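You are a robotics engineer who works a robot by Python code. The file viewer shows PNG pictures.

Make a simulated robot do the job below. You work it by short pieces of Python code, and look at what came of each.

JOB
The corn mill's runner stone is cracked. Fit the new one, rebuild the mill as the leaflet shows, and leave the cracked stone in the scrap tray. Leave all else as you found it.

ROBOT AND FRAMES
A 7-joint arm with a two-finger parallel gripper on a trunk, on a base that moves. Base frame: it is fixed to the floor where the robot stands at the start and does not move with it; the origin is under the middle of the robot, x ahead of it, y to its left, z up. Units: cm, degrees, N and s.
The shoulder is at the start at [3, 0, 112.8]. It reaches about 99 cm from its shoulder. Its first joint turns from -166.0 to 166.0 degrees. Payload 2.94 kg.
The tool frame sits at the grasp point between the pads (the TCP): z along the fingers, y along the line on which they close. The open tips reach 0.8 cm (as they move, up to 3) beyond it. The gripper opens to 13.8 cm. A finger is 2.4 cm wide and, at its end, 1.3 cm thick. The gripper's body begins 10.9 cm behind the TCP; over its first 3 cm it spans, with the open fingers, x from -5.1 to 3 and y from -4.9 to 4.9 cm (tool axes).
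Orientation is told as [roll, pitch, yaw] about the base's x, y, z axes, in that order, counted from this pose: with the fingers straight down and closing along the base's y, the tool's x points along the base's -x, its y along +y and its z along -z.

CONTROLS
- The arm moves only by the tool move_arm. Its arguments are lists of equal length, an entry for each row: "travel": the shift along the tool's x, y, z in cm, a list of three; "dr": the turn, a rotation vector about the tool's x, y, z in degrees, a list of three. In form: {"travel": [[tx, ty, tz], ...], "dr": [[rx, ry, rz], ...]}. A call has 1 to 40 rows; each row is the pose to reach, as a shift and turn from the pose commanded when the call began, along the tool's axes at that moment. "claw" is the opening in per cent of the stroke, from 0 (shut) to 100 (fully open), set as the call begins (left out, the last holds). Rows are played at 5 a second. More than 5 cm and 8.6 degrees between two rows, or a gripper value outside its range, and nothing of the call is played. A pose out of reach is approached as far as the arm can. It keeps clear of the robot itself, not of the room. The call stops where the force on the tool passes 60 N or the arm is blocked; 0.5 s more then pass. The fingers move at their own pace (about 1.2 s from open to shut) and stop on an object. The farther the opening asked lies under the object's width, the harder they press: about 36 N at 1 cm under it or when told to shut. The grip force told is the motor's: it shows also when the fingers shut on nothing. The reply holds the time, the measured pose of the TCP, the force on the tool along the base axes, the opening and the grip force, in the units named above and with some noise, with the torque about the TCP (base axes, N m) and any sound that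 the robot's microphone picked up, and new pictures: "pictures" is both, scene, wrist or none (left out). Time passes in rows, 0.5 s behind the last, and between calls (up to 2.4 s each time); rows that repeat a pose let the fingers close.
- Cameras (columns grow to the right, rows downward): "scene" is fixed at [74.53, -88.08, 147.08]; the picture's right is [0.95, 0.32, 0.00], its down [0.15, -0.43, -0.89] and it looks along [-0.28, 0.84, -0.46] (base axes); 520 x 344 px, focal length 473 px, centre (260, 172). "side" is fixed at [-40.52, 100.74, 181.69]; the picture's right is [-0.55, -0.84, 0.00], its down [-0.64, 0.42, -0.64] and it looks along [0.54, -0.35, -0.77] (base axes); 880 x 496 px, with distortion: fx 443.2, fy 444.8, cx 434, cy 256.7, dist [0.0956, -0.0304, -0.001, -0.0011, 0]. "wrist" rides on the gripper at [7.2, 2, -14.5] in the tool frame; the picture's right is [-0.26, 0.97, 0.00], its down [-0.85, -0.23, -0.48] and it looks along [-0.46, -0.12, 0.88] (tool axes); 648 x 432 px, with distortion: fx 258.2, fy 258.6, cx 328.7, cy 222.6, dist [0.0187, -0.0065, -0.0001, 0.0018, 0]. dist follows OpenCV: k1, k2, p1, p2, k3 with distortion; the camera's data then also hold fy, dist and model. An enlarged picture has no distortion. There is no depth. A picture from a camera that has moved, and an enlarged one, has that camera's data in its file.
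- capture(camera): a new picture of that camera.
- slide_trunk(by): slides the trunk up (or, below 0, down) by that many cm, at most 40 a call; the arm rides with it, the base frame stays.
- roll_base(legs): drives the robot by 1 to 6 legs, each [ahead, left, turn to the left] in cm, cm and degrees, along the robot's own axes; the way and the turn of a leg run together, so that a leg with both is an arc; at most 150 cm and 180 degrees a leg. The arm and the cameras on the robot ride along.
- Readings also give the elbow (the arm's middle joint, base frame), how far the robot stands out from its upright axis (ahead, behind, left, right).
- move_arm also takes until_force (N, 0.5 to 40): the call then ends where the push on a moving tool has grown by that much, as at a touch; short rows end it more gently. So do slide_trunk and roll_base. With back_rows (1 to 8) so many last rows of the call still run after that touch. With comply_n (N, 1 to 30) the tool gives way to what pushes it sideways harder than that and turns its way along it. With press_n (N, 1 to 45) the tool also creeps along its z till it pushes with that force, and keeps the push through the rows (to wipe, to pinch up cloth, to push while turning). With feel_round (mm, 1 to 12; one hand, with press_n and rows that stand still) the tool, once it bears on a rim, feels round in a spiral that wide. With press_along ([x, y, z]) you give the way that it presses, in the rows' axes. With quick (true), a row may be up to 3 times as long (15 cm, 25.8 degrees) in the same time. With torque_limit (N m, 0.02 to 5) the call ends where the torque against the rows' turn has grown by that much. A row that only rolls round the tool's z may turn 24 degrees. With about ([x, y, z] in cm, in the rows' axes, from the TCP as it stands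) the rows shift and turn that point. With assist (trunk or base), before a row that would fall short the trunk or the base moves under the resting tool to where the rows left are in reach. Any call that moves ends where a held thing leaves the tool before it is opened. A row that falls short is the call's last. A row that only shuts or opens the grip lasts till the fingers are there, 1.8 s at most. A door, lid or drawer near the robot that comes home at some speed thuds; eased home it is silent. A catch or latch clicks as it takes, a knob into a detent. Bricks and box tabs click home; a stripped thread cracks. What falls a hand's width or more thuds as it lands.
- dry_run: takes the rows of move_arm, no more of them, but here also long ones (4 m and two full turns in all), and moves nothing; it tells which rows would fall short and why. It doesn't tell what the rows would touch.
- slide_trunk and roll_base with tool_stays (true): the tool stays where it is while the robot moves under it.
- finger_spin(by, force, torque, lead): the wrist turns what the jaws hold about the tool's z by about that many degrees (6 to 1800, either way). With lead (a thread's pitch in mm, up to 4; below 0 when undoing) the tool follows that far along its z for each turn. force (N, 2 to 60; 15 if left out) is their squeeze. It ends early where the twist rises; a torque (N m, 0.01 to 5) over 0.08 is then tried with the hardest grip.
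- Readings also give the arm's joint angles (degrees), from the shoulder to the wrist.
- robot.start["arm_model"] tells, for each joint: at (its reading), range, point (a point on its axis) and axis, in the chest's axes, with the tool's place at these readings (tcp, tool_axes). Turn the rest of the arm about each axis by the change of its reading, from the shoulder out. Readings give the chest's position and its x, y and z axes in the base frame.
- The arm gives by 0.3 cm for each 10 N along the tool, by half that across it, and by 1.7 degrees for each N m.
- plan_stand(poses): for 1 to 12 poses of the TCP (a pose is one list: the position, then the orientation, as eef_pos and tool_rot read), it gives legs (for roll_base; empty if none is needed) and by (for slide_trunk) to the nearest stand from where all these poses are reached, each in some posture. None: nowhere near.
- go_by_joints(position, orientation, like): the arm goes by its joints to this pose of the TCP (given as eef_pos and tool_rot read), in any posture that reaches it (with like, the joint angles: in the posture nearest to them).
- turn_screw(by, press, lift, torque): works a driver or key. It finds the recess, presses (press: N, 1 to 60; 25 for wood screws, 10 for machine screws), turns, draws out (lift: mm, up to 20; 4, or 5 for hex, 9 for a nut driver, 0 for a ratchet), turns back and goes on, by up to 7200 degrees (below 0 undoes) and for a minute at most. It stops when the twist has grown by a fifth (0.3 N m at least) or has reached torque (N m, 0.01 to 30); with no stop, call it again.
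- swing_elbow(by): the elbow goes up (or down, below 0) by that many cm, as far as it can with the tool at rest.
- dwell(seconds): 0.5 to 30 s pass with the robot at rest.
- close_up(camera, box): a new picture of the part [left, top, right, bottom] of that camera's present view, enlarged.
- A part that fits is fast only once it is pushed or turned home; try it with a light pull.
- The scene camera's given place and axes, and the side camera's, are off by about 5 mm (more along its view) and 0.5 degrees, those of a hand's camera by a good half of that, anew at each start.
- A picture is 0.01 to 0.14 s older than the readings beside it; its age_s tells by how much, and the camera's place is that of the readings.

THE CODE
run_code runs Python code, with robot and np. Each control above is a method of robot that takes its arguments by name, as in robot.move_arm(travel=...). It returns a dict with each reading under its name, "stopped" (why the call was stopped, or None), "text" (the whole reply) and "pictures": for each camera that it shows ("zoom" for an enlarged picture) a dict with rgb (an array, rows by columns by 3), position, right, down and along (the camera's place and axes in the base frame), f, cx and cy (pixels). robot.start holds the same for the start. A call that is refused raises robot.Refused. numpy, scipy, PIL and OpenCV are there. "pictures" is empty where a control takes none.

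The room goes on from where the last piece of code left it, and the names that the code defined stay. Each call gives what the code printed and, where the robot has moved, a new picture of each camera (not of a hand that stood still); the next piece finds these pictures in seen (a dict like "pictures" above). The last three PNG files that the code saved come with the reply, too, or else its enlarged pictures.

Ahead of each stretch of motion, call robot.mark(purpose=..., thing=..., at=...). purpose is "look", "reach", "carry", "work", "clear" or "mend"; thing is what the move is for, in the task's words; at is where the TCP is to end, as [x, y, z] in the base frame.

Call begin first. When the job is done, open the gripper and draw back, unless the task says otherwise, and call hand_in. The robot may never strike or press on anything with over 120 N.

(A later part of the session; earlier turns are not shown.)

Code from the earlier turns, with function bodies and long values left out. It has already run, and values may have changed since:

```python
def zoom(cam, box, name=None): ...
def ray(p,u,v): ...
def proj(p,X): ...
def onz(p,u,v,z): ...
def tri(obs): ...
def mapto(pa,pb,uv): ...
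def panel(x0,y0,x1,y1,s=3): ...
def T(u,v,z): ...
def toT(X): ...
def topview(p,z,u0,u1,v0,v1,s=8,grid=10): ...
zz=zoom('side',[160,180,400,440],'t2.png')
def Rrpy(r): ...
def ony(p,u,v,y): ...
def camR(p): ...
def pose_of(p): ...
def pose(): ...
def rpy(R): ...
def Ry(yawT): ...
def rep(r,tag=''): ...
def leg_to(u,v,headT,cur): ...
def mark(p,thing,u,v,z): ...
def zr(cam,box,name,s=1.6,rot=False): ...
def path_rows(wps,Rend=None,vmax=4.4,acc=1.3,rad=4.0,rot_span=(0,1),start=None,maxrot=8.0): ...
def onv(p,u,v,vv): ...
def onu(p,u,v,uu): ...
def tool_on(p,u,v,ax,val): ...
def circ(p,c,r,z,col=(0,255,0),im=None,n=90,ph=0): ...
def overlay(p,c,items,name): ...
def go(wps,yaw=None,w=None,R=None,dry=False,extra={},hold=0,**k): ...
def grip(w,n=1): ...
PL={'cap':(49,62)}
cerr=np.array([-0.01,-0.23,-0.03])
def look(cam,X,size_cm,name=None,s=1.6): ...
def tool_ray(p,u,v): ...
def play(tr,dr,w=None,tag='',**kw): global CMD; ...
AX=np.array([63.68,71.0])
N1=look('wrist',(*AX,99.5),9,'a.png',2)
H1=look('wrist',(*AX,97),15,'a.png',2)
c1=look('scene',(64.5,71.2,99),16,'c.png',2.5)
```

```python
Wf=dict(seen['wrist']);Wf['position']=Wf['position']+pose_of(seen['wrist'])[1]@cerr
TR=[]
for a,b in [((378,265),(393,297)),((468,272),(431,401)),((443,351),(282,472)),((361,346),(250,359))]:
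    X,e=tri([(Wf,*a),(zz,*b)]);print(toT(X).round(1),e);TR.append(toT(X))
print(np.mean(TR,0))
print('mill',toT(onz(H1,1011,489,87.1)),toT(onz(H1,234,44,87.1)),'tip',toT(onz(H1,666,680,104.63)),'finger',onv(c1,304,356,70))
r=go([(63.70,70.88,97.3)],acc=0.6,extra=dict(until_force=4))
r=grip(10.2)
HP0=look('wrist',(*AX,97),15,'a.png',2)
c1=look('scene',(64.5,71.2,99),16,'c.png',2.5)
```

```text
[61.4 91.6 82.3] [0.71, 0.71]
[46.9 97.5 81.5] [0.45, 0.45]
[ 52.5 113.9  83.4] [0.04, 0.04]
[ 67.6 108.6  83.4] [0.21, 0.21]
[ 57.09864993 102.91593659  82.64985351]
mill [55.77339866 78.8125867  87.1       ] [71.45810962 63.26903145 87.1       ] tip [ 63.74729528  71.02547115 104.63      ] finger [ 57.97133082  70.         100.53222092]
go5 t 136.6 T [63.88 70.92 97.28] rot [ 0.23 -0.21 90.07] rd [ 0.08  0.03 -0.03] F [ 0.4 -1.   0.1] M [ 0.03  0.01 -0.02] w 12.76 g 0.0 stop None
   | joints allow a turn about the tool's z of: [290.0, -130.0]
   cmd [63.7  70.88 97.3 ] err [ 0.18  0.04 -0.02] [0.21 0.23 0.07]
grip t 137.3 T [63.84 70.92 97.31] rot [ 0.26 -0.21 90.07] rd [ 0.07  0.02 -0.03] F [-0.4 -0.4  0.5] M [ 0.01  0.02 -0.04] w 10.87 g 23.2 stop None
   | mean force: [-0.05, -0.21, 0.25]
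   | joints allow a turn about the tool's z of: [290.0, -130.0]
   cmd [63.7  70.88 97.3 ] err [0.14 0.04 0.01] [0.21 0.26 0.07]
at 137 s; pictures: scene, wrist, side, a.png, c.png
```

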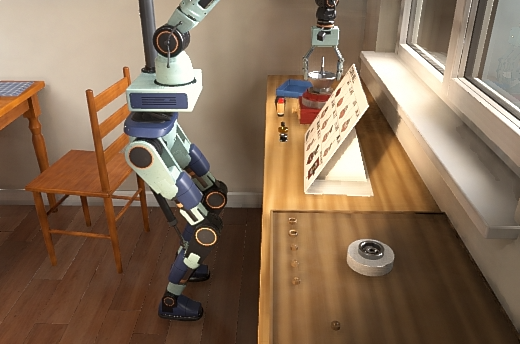

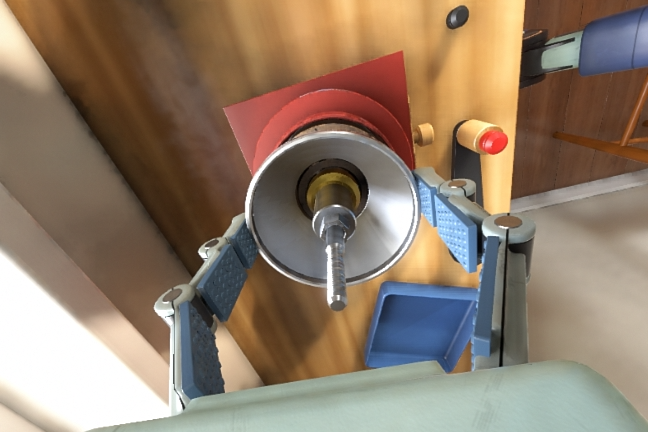

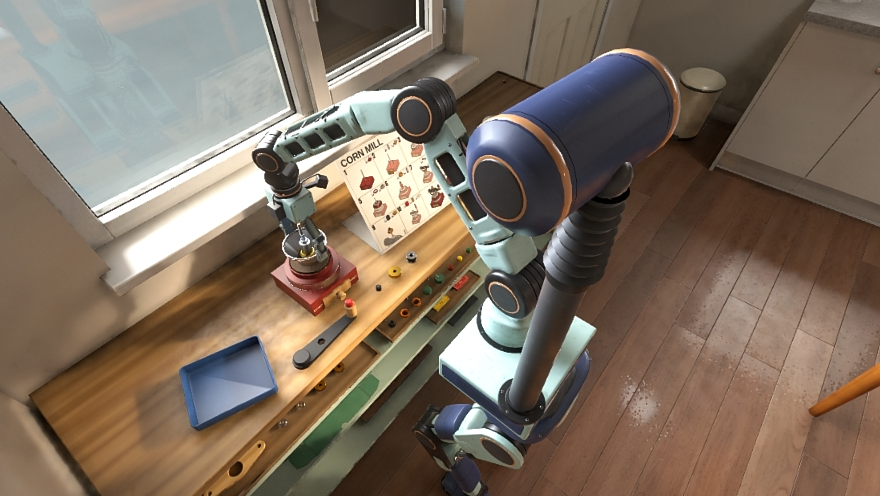

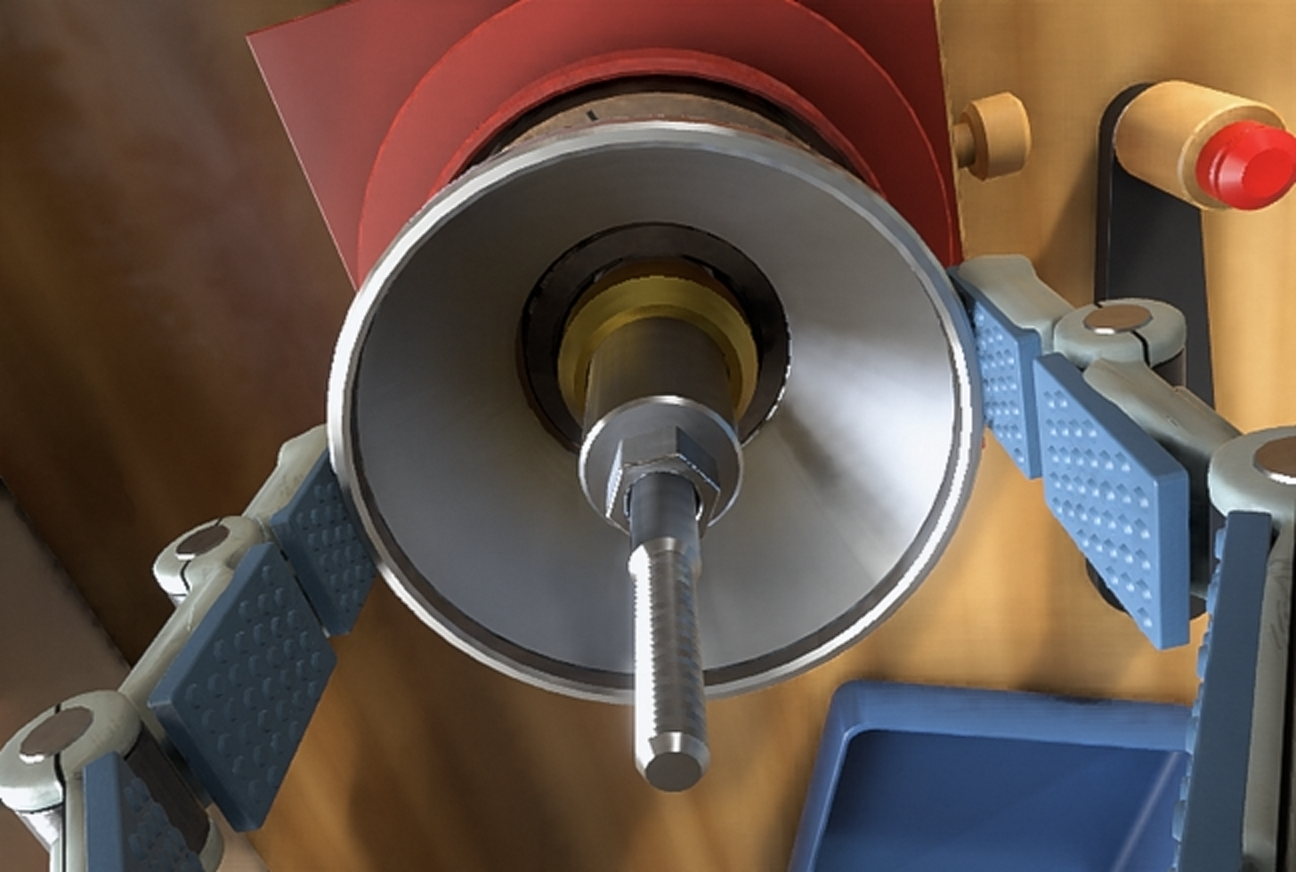

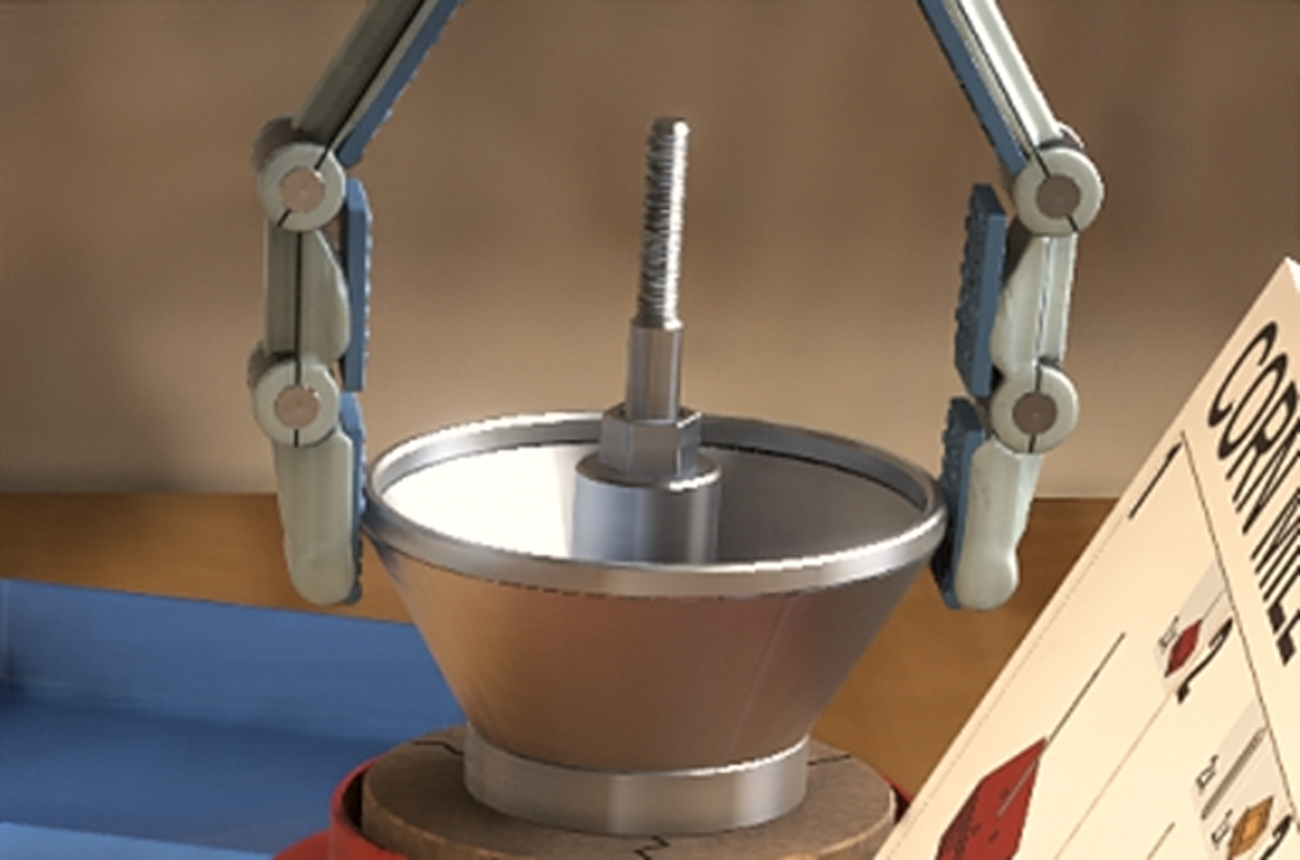

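```python
mark('carry','the hopper',66,86,85.9)
wp=[(63.68,70.9,113.5),(66,86,113),(66,86,87.0)]
go(wp,90,rad=[3.5,5],dry=True)
r=go([(63.68,70.9,100.3)],acc=0.4,vmax=0.8,extra=dict(until_force=10))
if not r['stopped']:
    r=go(wp,90,rad=[3.5,5],acc=0.9,vmax=3.6)
    r=go([(66,86,85.3)],acc=0.2,vmax=0.2,extra=dict(until_force=2.5))
Bs=look('side',(65,79,90),26,'c.png',1.4)
B=look('wrist',(66,86,85),15,'b.png',1.4)
c1=look('scene',(64.5,71.2,97),16,'a.png',2.5)
```

```text
15 every row is in reach
go5 t 139.0 T [ 63.75  70.84 100.5 ] rot [ 0.23 -0.23 90.14] rd [-0.03  0.15  0.01] F [-0.   0.3 -1.5] M [-0.02 -0.    0.03] w 10.87 g 22.2 stop None
   | joints allow a turn about the tool's z of: [290.0, -130.0]
   cmd [ 63.68  70.9  100.3 ] err [ 0.07 -0.06  0.2 ] [0.23 0.23 0.14]
go18 t 143.1 T [65.93 85.95 86.95] rot [-1.000e-02  5.000e-02  9.001e+01] rd [ 0.13  0.03 -0.  ] F [-0.1 -0.9 -1.2] M [ 0.02 -0.02  0.  ] w 10.87 g 22.7 stop None
   | joints allow a turn about the tool's z of: [260.0, -140.0]
   cmd [66. 86. 87.] err [-0.07 -0.05 -0.05] [-0.05 -0.01  0.01]
go9 t 145.3 T [66.04 85.92 85.92] rot [ 0.   -0.14 90.13] rd [-0.08  0.14 -0.05] F [-0.7 -0.2  0. ] M [-0.01  0.06  0.  ] w 10.87 g 22.7 stop stopped in row 8: the force on the tool changed by as much as was asked; the commanded pose now lies on the row's line, as far along as the tool got
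   | joints allow a turn about the tool's z of: [260.0, -140.0]
   | stopped in row 8: the force on the tool changed by as much as was asked; the commanded pose now lies on the row's line, as far along as the tool got
   cmd [66.   86.   85.92] err [ 0.04 -0.08 -0.  ] [0.14 0.   0.13]
at 145 s; pictures: scene, wrist, side, c.png, b.png, a.png
```

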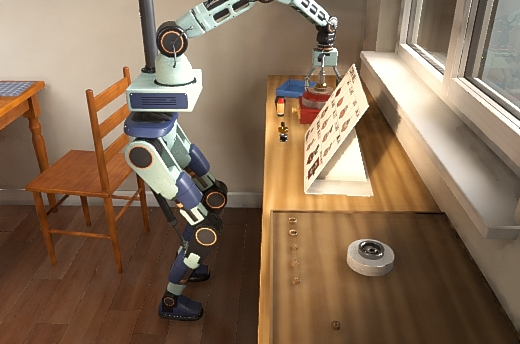

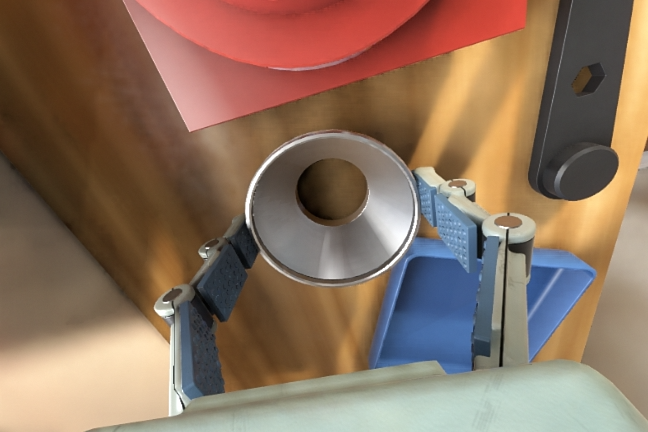

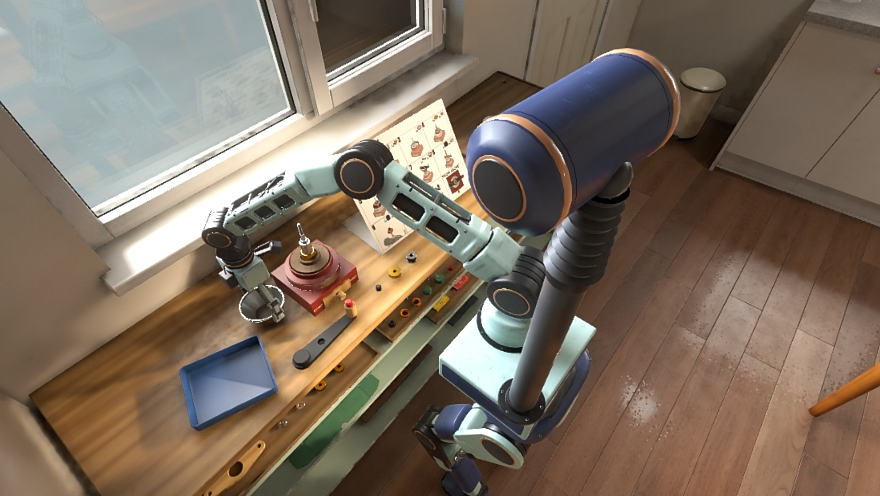

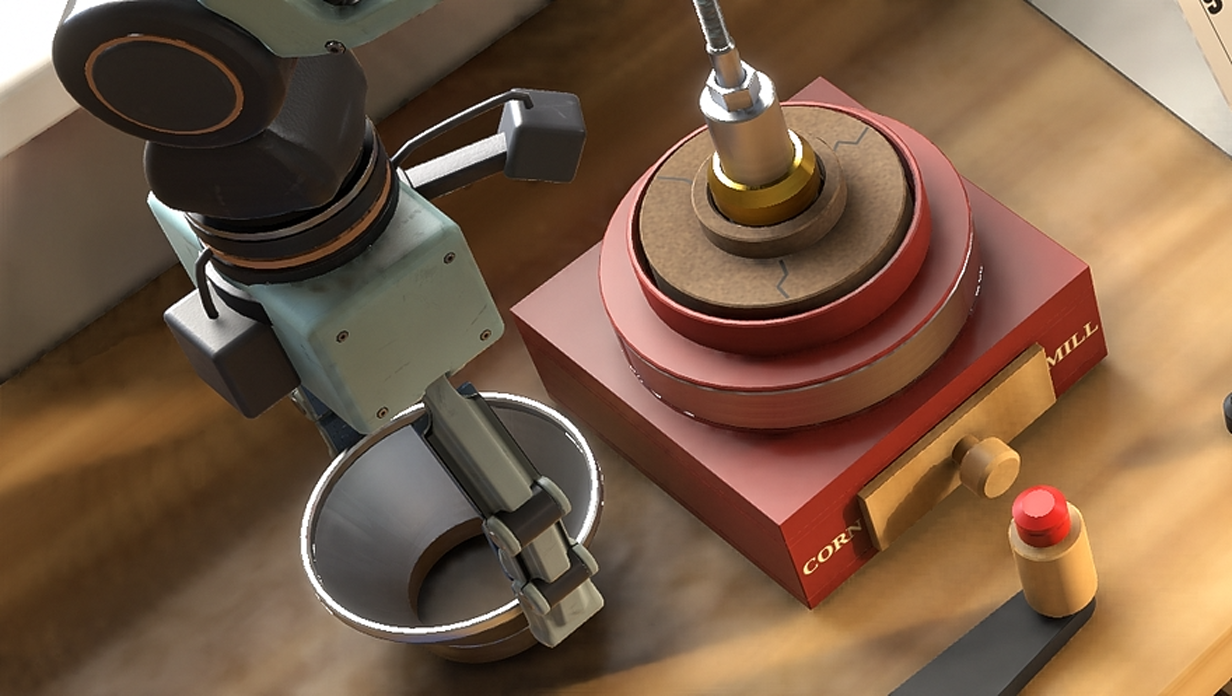

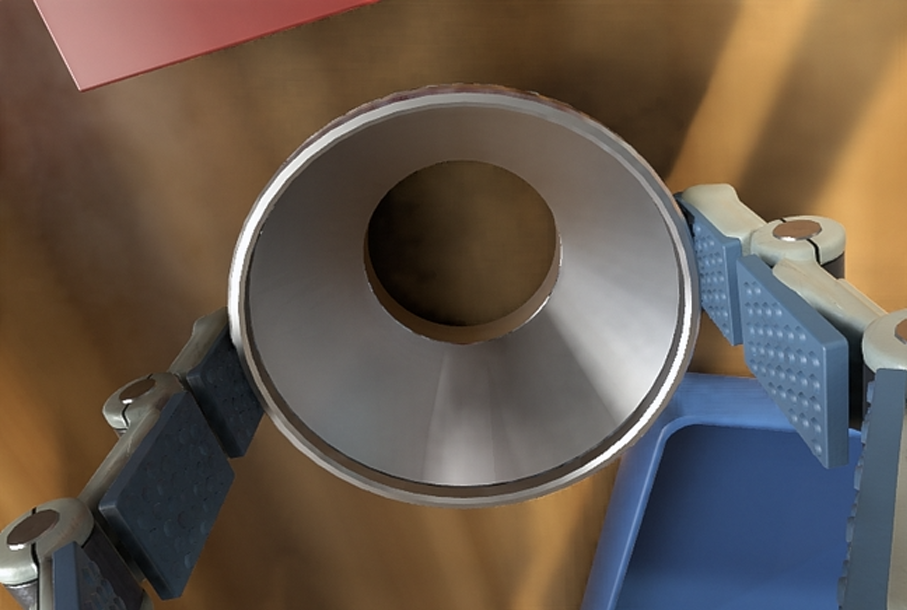

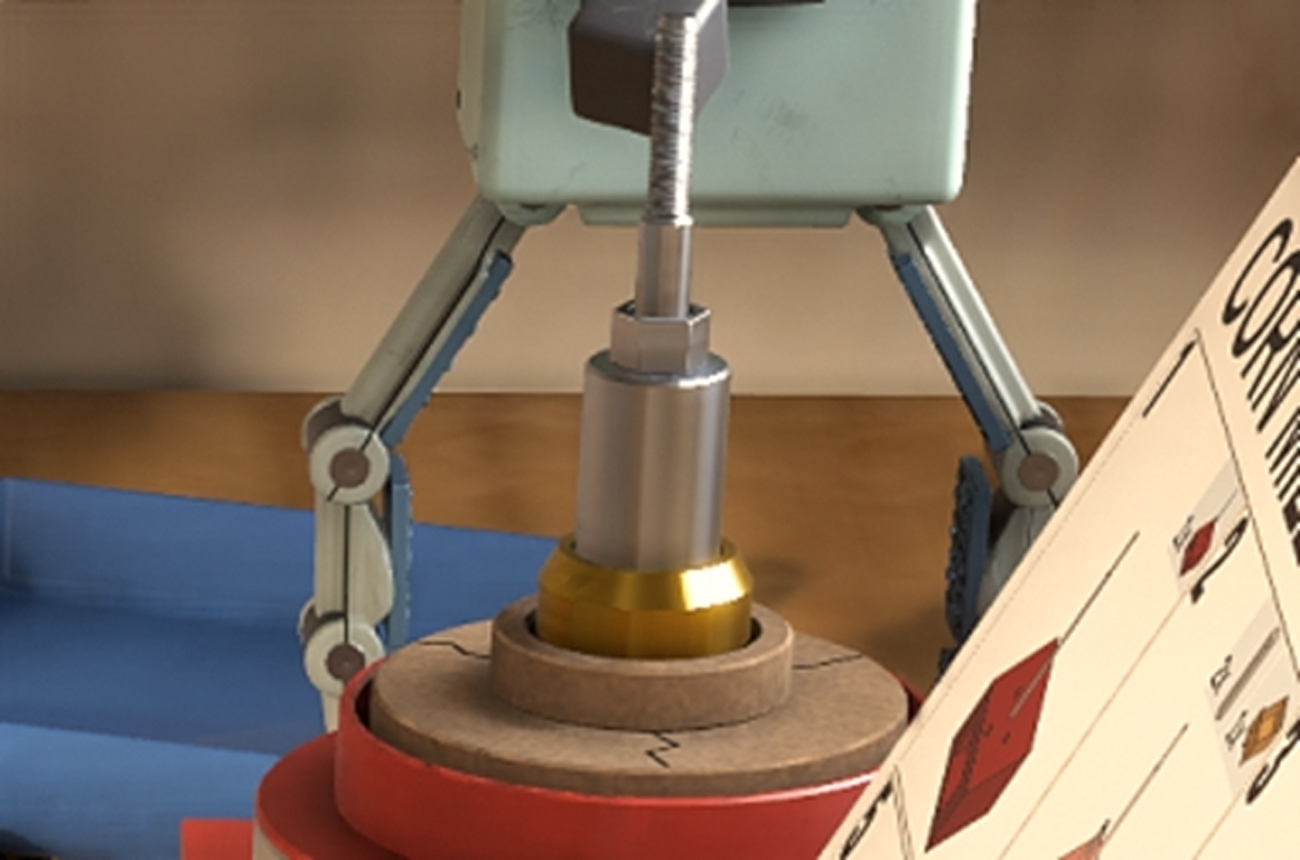

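```python
SLc0=c1;SLs0=look('side',(63.8,71.2,95),14,None,1.5)
mark('clear','the hopper',66,86,91)
grip(12.3)
PL['hop_tcp']=toT(pose()[0])
Bhp=look('wrist',(66,86,85),15,None,1.4)
r=go([(66,86,91)],acc=2)
mark('reach','the drive sleeve with its brass collar',63.7,70.95,97.4)
r=go([(66,86,110),(63.66,70.92,110),(63.66,70.92,101.5)],90,w=4.0,rad=[7,3])
r=go([(63.66,70.92,97.5)],acc=0.6,extra=dict(until_force=4))
N1=look('wrist',(*AX,98),9,'a.png',2)
c1=look('scene',(64.5,71.2,97),14,'c.png',2.5)
```

```text
grip t 145.8 T [65.9  86.13 85.83] rot [ 1.400e-01 -8.000e-02  9.006e+01] rd [0.14 0.02 0.05] F [-0.5 -0.   0. ] M [-0.02  0.01  0.02] w 12.3 g 0.1 stop None
   | mean force: [-0.2, -0.1, -0.08]
   | joints allow a turn about the tool's z of: [260.0, -140.0]
   cmd [66.   86.   85.92] err [-0.1   0.13 -0.09] [0.08 0.14 0.06]
go3 t 146.8 T [65.96 86.12 91.17] rot [-8.000e-02 -1.000e-01  9.013e+01] rd [ 0.04 -0.12 -0.09] F [-0.4  0.5 -0.2] M [-0.01  0.03 -0.01] w 12.3 g 0.0 stop None
   | joints allow a turn about the tool's z of: [260.0, -140.0]
   cmd [66. 86. 91.] err [-0.04  0.12  0.17] [ 0.1  -0.08  0.13]
go12 t 149.7 T [ 63.76  70.85 101.2 ] rot [-0.23 -0.14 90.21] rd [-0.13  0.13  0.26] F [ 0.2 -0.1 -0.1] M [-0.01 -0.01  0.  ] w 3.95 g 0.1 stop None
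   | joints allow a turn about the tool's z of: [290.0, -130.0]
   cmd [ 63.66  70.92 101.5 ] err [ 0.1  -0.07 -0.3 ] [ 0.14 -0.23  0.21]
go5 t 151.7 T [63.74 71.02 97.38] rot [-0.15 -0.16 90.05] rd [ 0.12 -0.04  0.04] F [ 1.3  0.  -0.5] M [ 0.02  0.05 -0.01] w 3.95 g 0.1 stop None
   | joints allow a turn about the tool's z of: [290.0, -130.0]
   cmd [63.66 70.92 97.5 ] err [ 0.08  0.1  -0.12] [ 0.16 -0.15  0.05]
at 152 s; pictures: scene, wrist, side, a.png, c.png
```

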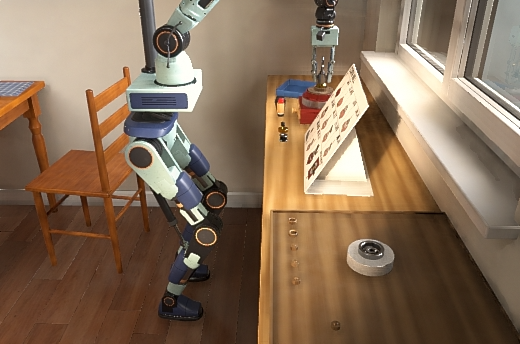

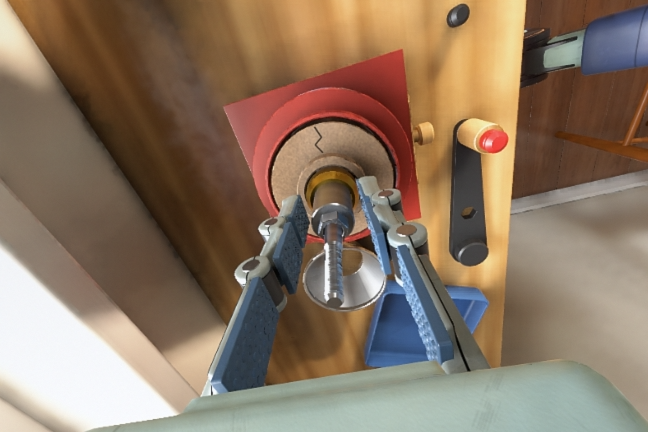

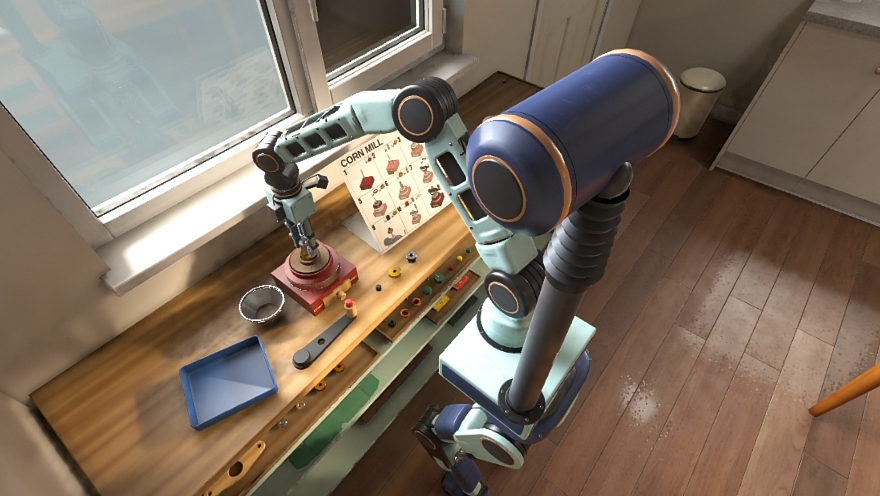

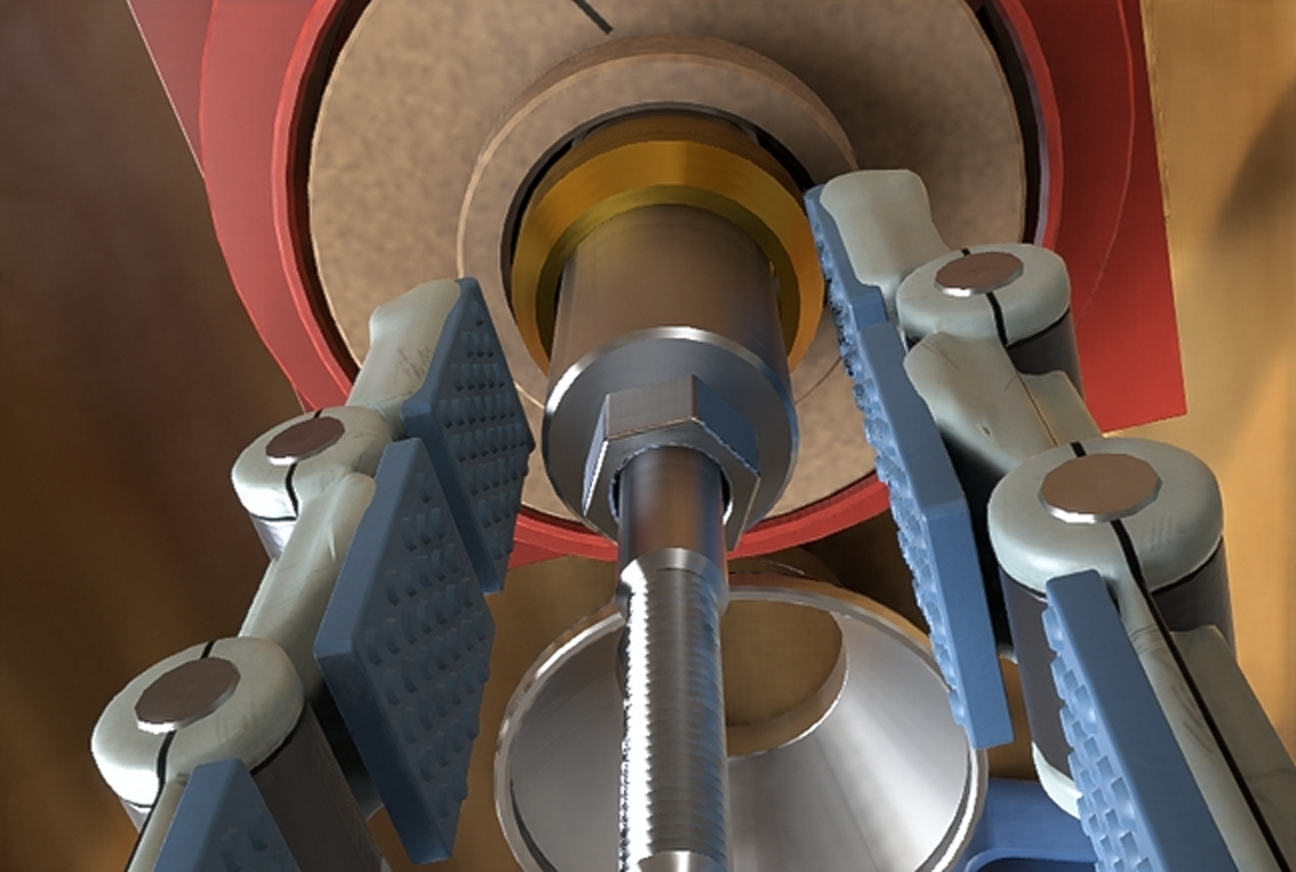

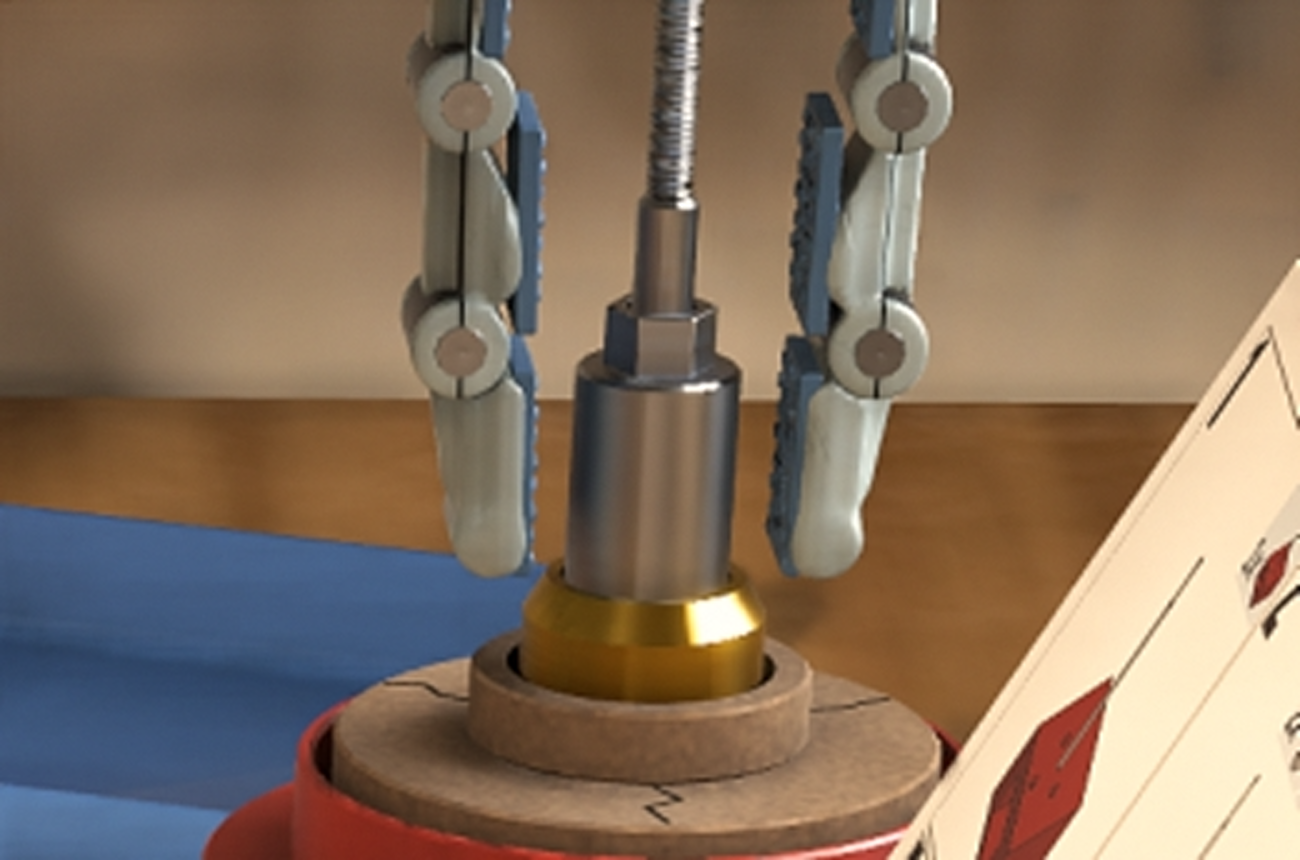

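```python
print(toT(onz(N1,671,497,99.2)))
r=grip(1.7)
SL0=look('wrist',(*AX,98),9,None,2)
mark('carry','the drive sleeve with its brass collar',49,40,87)
r=go([(63.68,70.92,101)],acc=0.4,vmax=0.8,extra=dict(until_force=10))
c1=look('scene',(64.5,71.2,97),14,'c.png',2.5)
if not r['stopped']:
    r=go([(63.70,70.95,112.8)],acc=1.0,vmax=3.0)
SL1=look('wrist',(*AX,103),13,'a.png',2)
SL1c=look('scene',(64.5,71.2,108),14,'b.png',2.5)
```

```text
[63.72251957 71.08314995 99.2       ]
grip t 152.5 T [63.72 71.01 97.38] rot [-0.14 -0.16 90.06] rd [ 0.12 -0.04  0.05] F [-0.5 -0.6  0.2] M [-0.04 -0.02  0.  ] w 2.53 g 30.7 stop None
   | mean force: [-0.44, 0.08, 0.04]
   | joints allow a turn about the tool's z of: [290.0, -130.0]
   cmd [63.66 70.92 97.5 ] err [ 0.06  0.09 -0.12] [ 0.16 -0.14  0.06]
go6 t 154.4 T [ 63.69  71.14 100.95] rot [-0.13 -0.16 90.12] rd [-0.1  -0.19 -0.02] F [-0.3  0.5 -1.3] M [-0.01  0.   -0.01] w 2.53 g 30.3 stop None
   | joints allow a turn about the tool's z of: [290.0, -130.0]
   cmd [ 63.68  70.92 101.  ] err [ 0.01  0.22 -0.05] [ 0.16 -0.13  0.12]
go6 t 156.0 T [ 63.7   71.05 112.88] rot [-9.000e-02 -1.800e-01  9.024e+01] rd [0.07 0.09 0.1 ] F [ 0.  -0.3 -1.2] M [ 0.    0.01 -0.01] w 2.53 g 30.1 stop None
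   | joints allow a turn about the tool's z of: [260.0, -130.0]
   cmd [ 63.7   70.95 112.8 ] err [-0.    0.1   0.08] [ 0.18 -0.09  0.24]
at 156 s; pictures: scene, wrist, side, c.png, a.png, b.png
```

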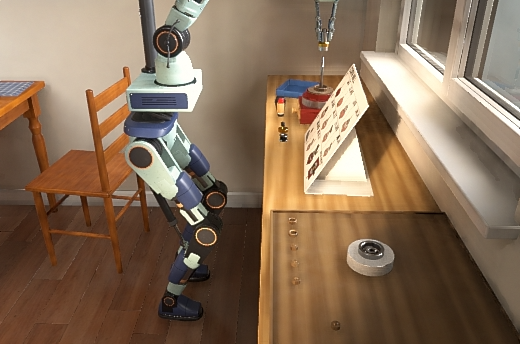

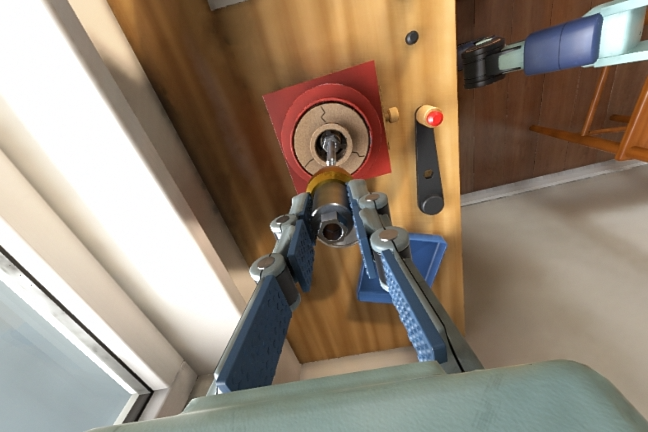

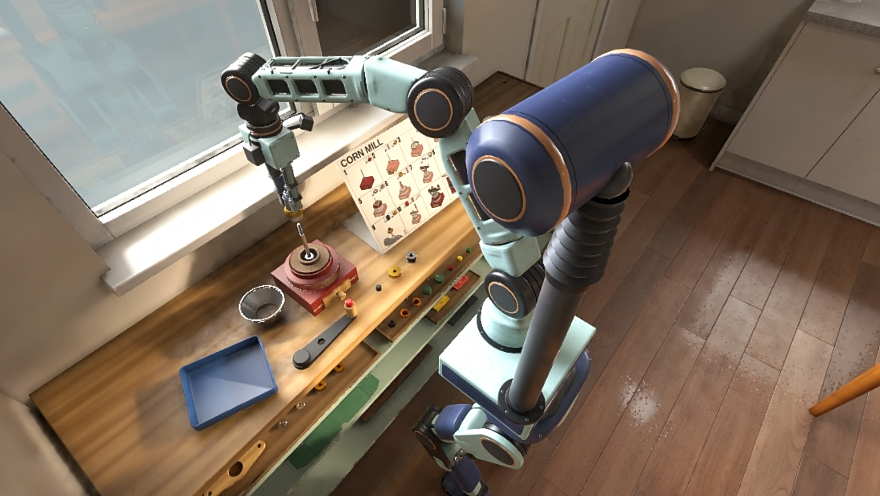

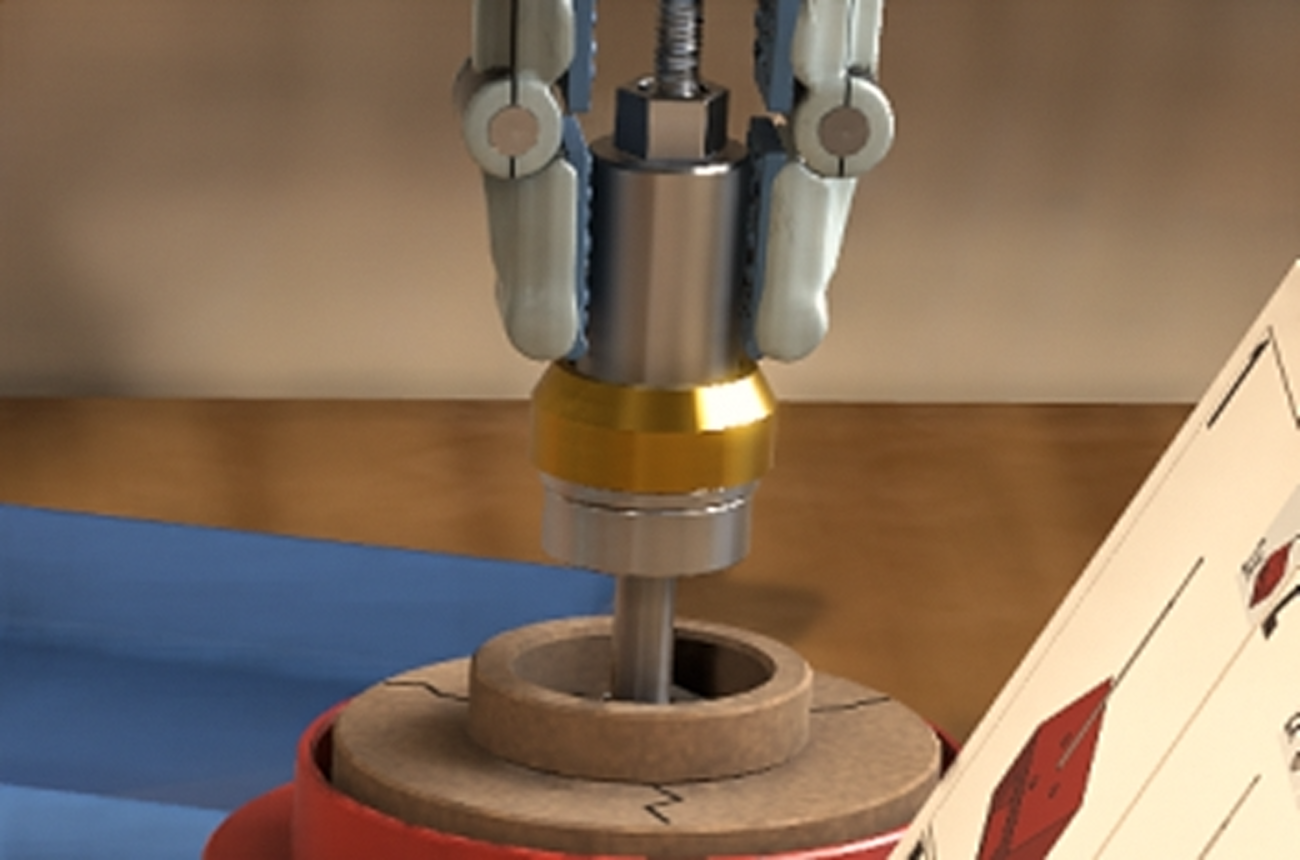

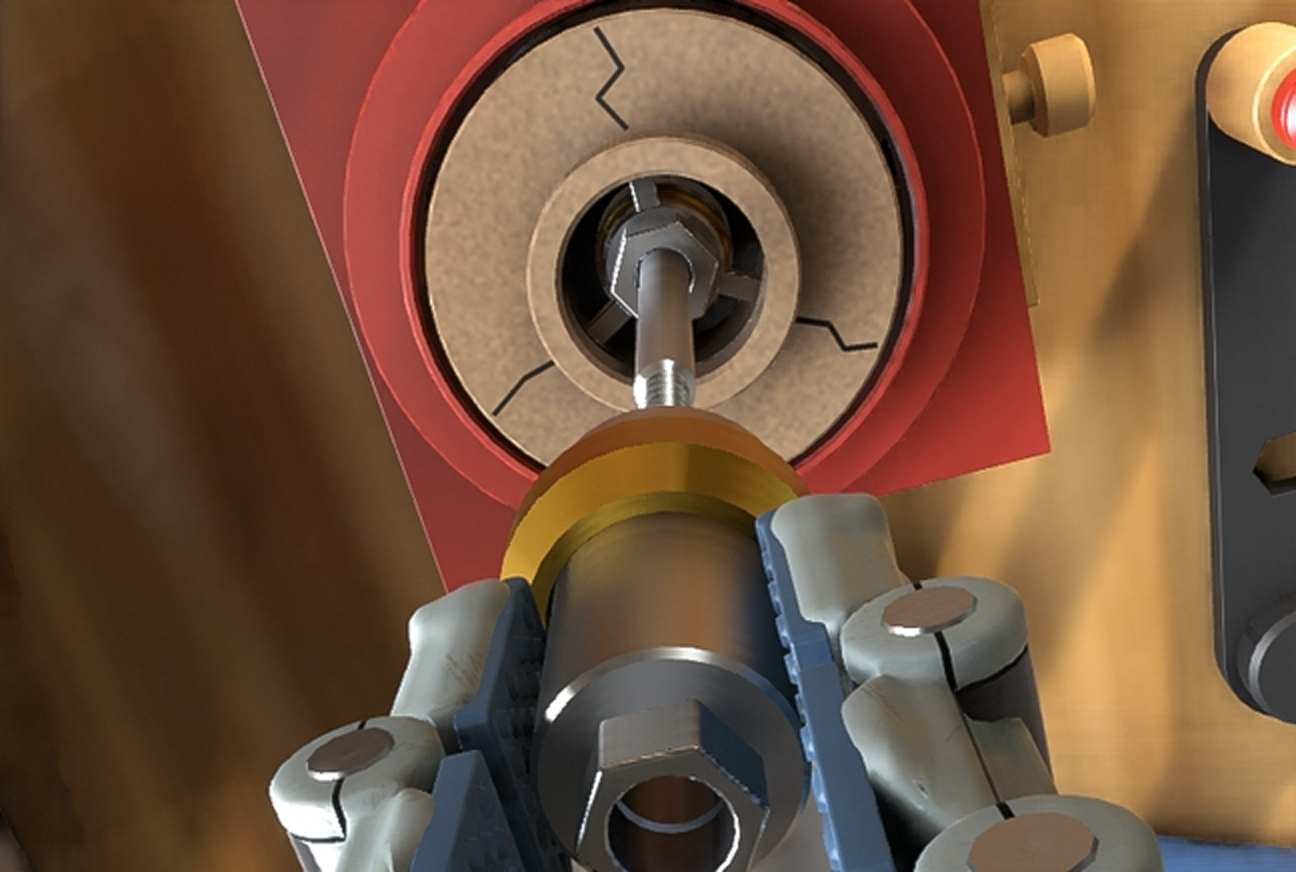

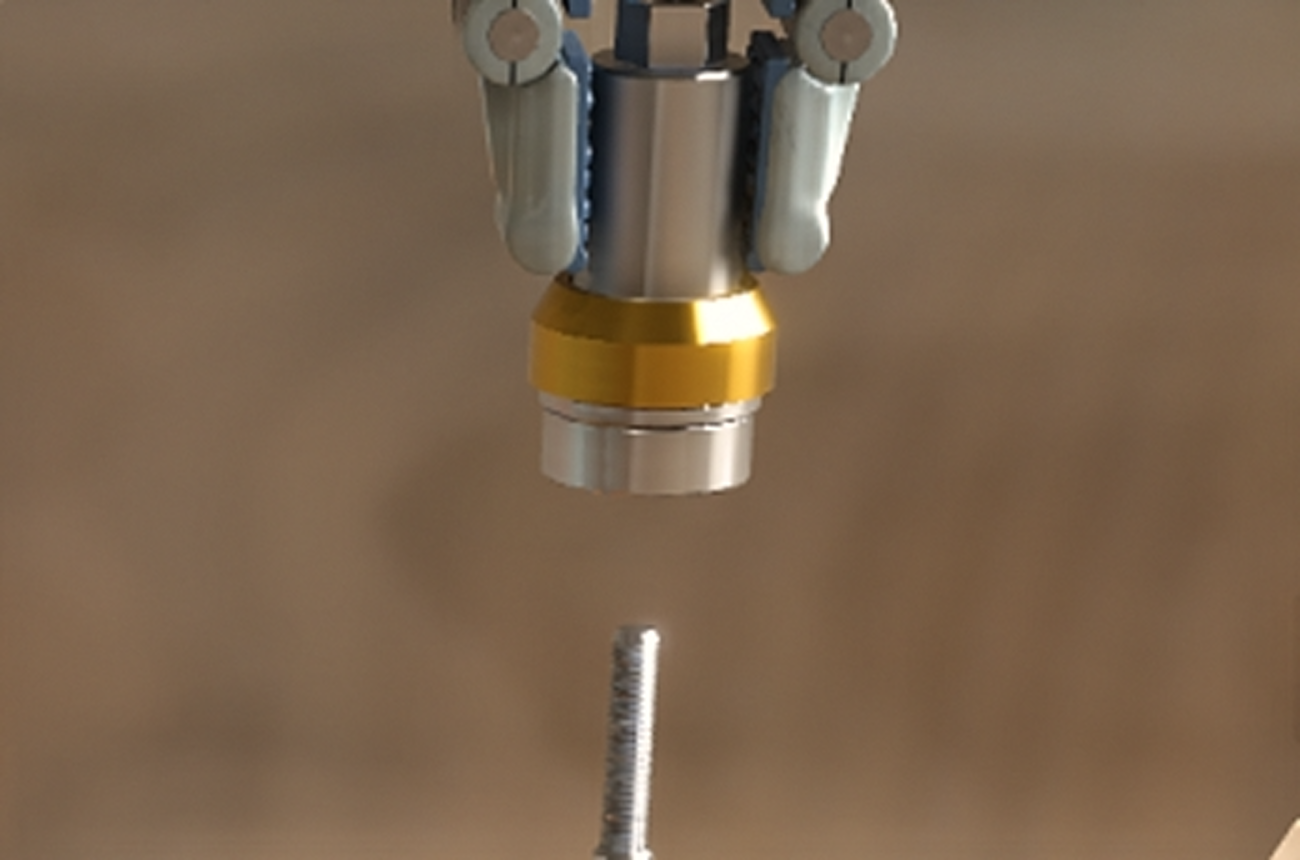

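```python
zb_=onv(SL1c,646,494,71.2-1.7);print(zb_)
OLDs=look('side',(63.8,71.2,93),14,None,1.5);OLDc=look('scene',(64.5,71.2,94),10,None,2.5);OLDw=look('wrist',(*AX,92.5),6,'a.png',1.6)
zc_=80.65+(112.88-zb_[2]);print(zc_)
r=go([(52,62,112.8),(49,40,102),(49,40,zc_+1.0)],90,rad=[8,8],acc=1.0,vmax=4)
r=go([(49,40,zc_-0.6)],acc=0.2,vmax=0.2,extra=dict(until_force=2.5))
Bc=look('scene',(49.7,40,84),12,'c.png',2)
B=look('wrist',(49,40,86),8,'b.png',1.4)
```

```text
[ 64.40668452  69.5        107.22787189]
86.30212810621197
go16 t 159.5 T [49.25 39.99 87.14] rot [-0.12 -0.14 90.11] rd [0.08 0.09 0.1 ] F [ 0.   0.7 -2.4] M [ 0.03  0.02 -0.01] w 2.53 g 30.1 stop None
   | joints allow a turn about the tool's z of: [340.0, -110.0]
   cmd [49.  40.  87.3] err [ 0.25 -0.01 -0.16] [ 0.14 -0.12  0.11]
go8 t 161.2 T [49.2  40.08 86.51] rot [-0.1  -0.15 90.18] rd [ 0.08 -0.   -0.14] F [-0.8 -0.1 -0.8] M [ 0.01 -0.03 -0.01] w 2.53 g 30.4 stop stopped in row 6: the force on the tool changed by as much as was asked; the commanded pose now lies on the row's line, as far along as the tool got
   | joints allow a turn about the tool's z of: [340.0, -110.0]
   | stopped in row 6: the force on the tool changed by as much as was asked; the commanded pose now lies on the row's line, as far along as the tool got
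   cmd [49.   40.   86.51] err [0.2  0.08 0.  ] [ 0.15 -0.1   0.18]
at 161 s; pictures: scene, wrist, side, a.png, c.png, b.png
```

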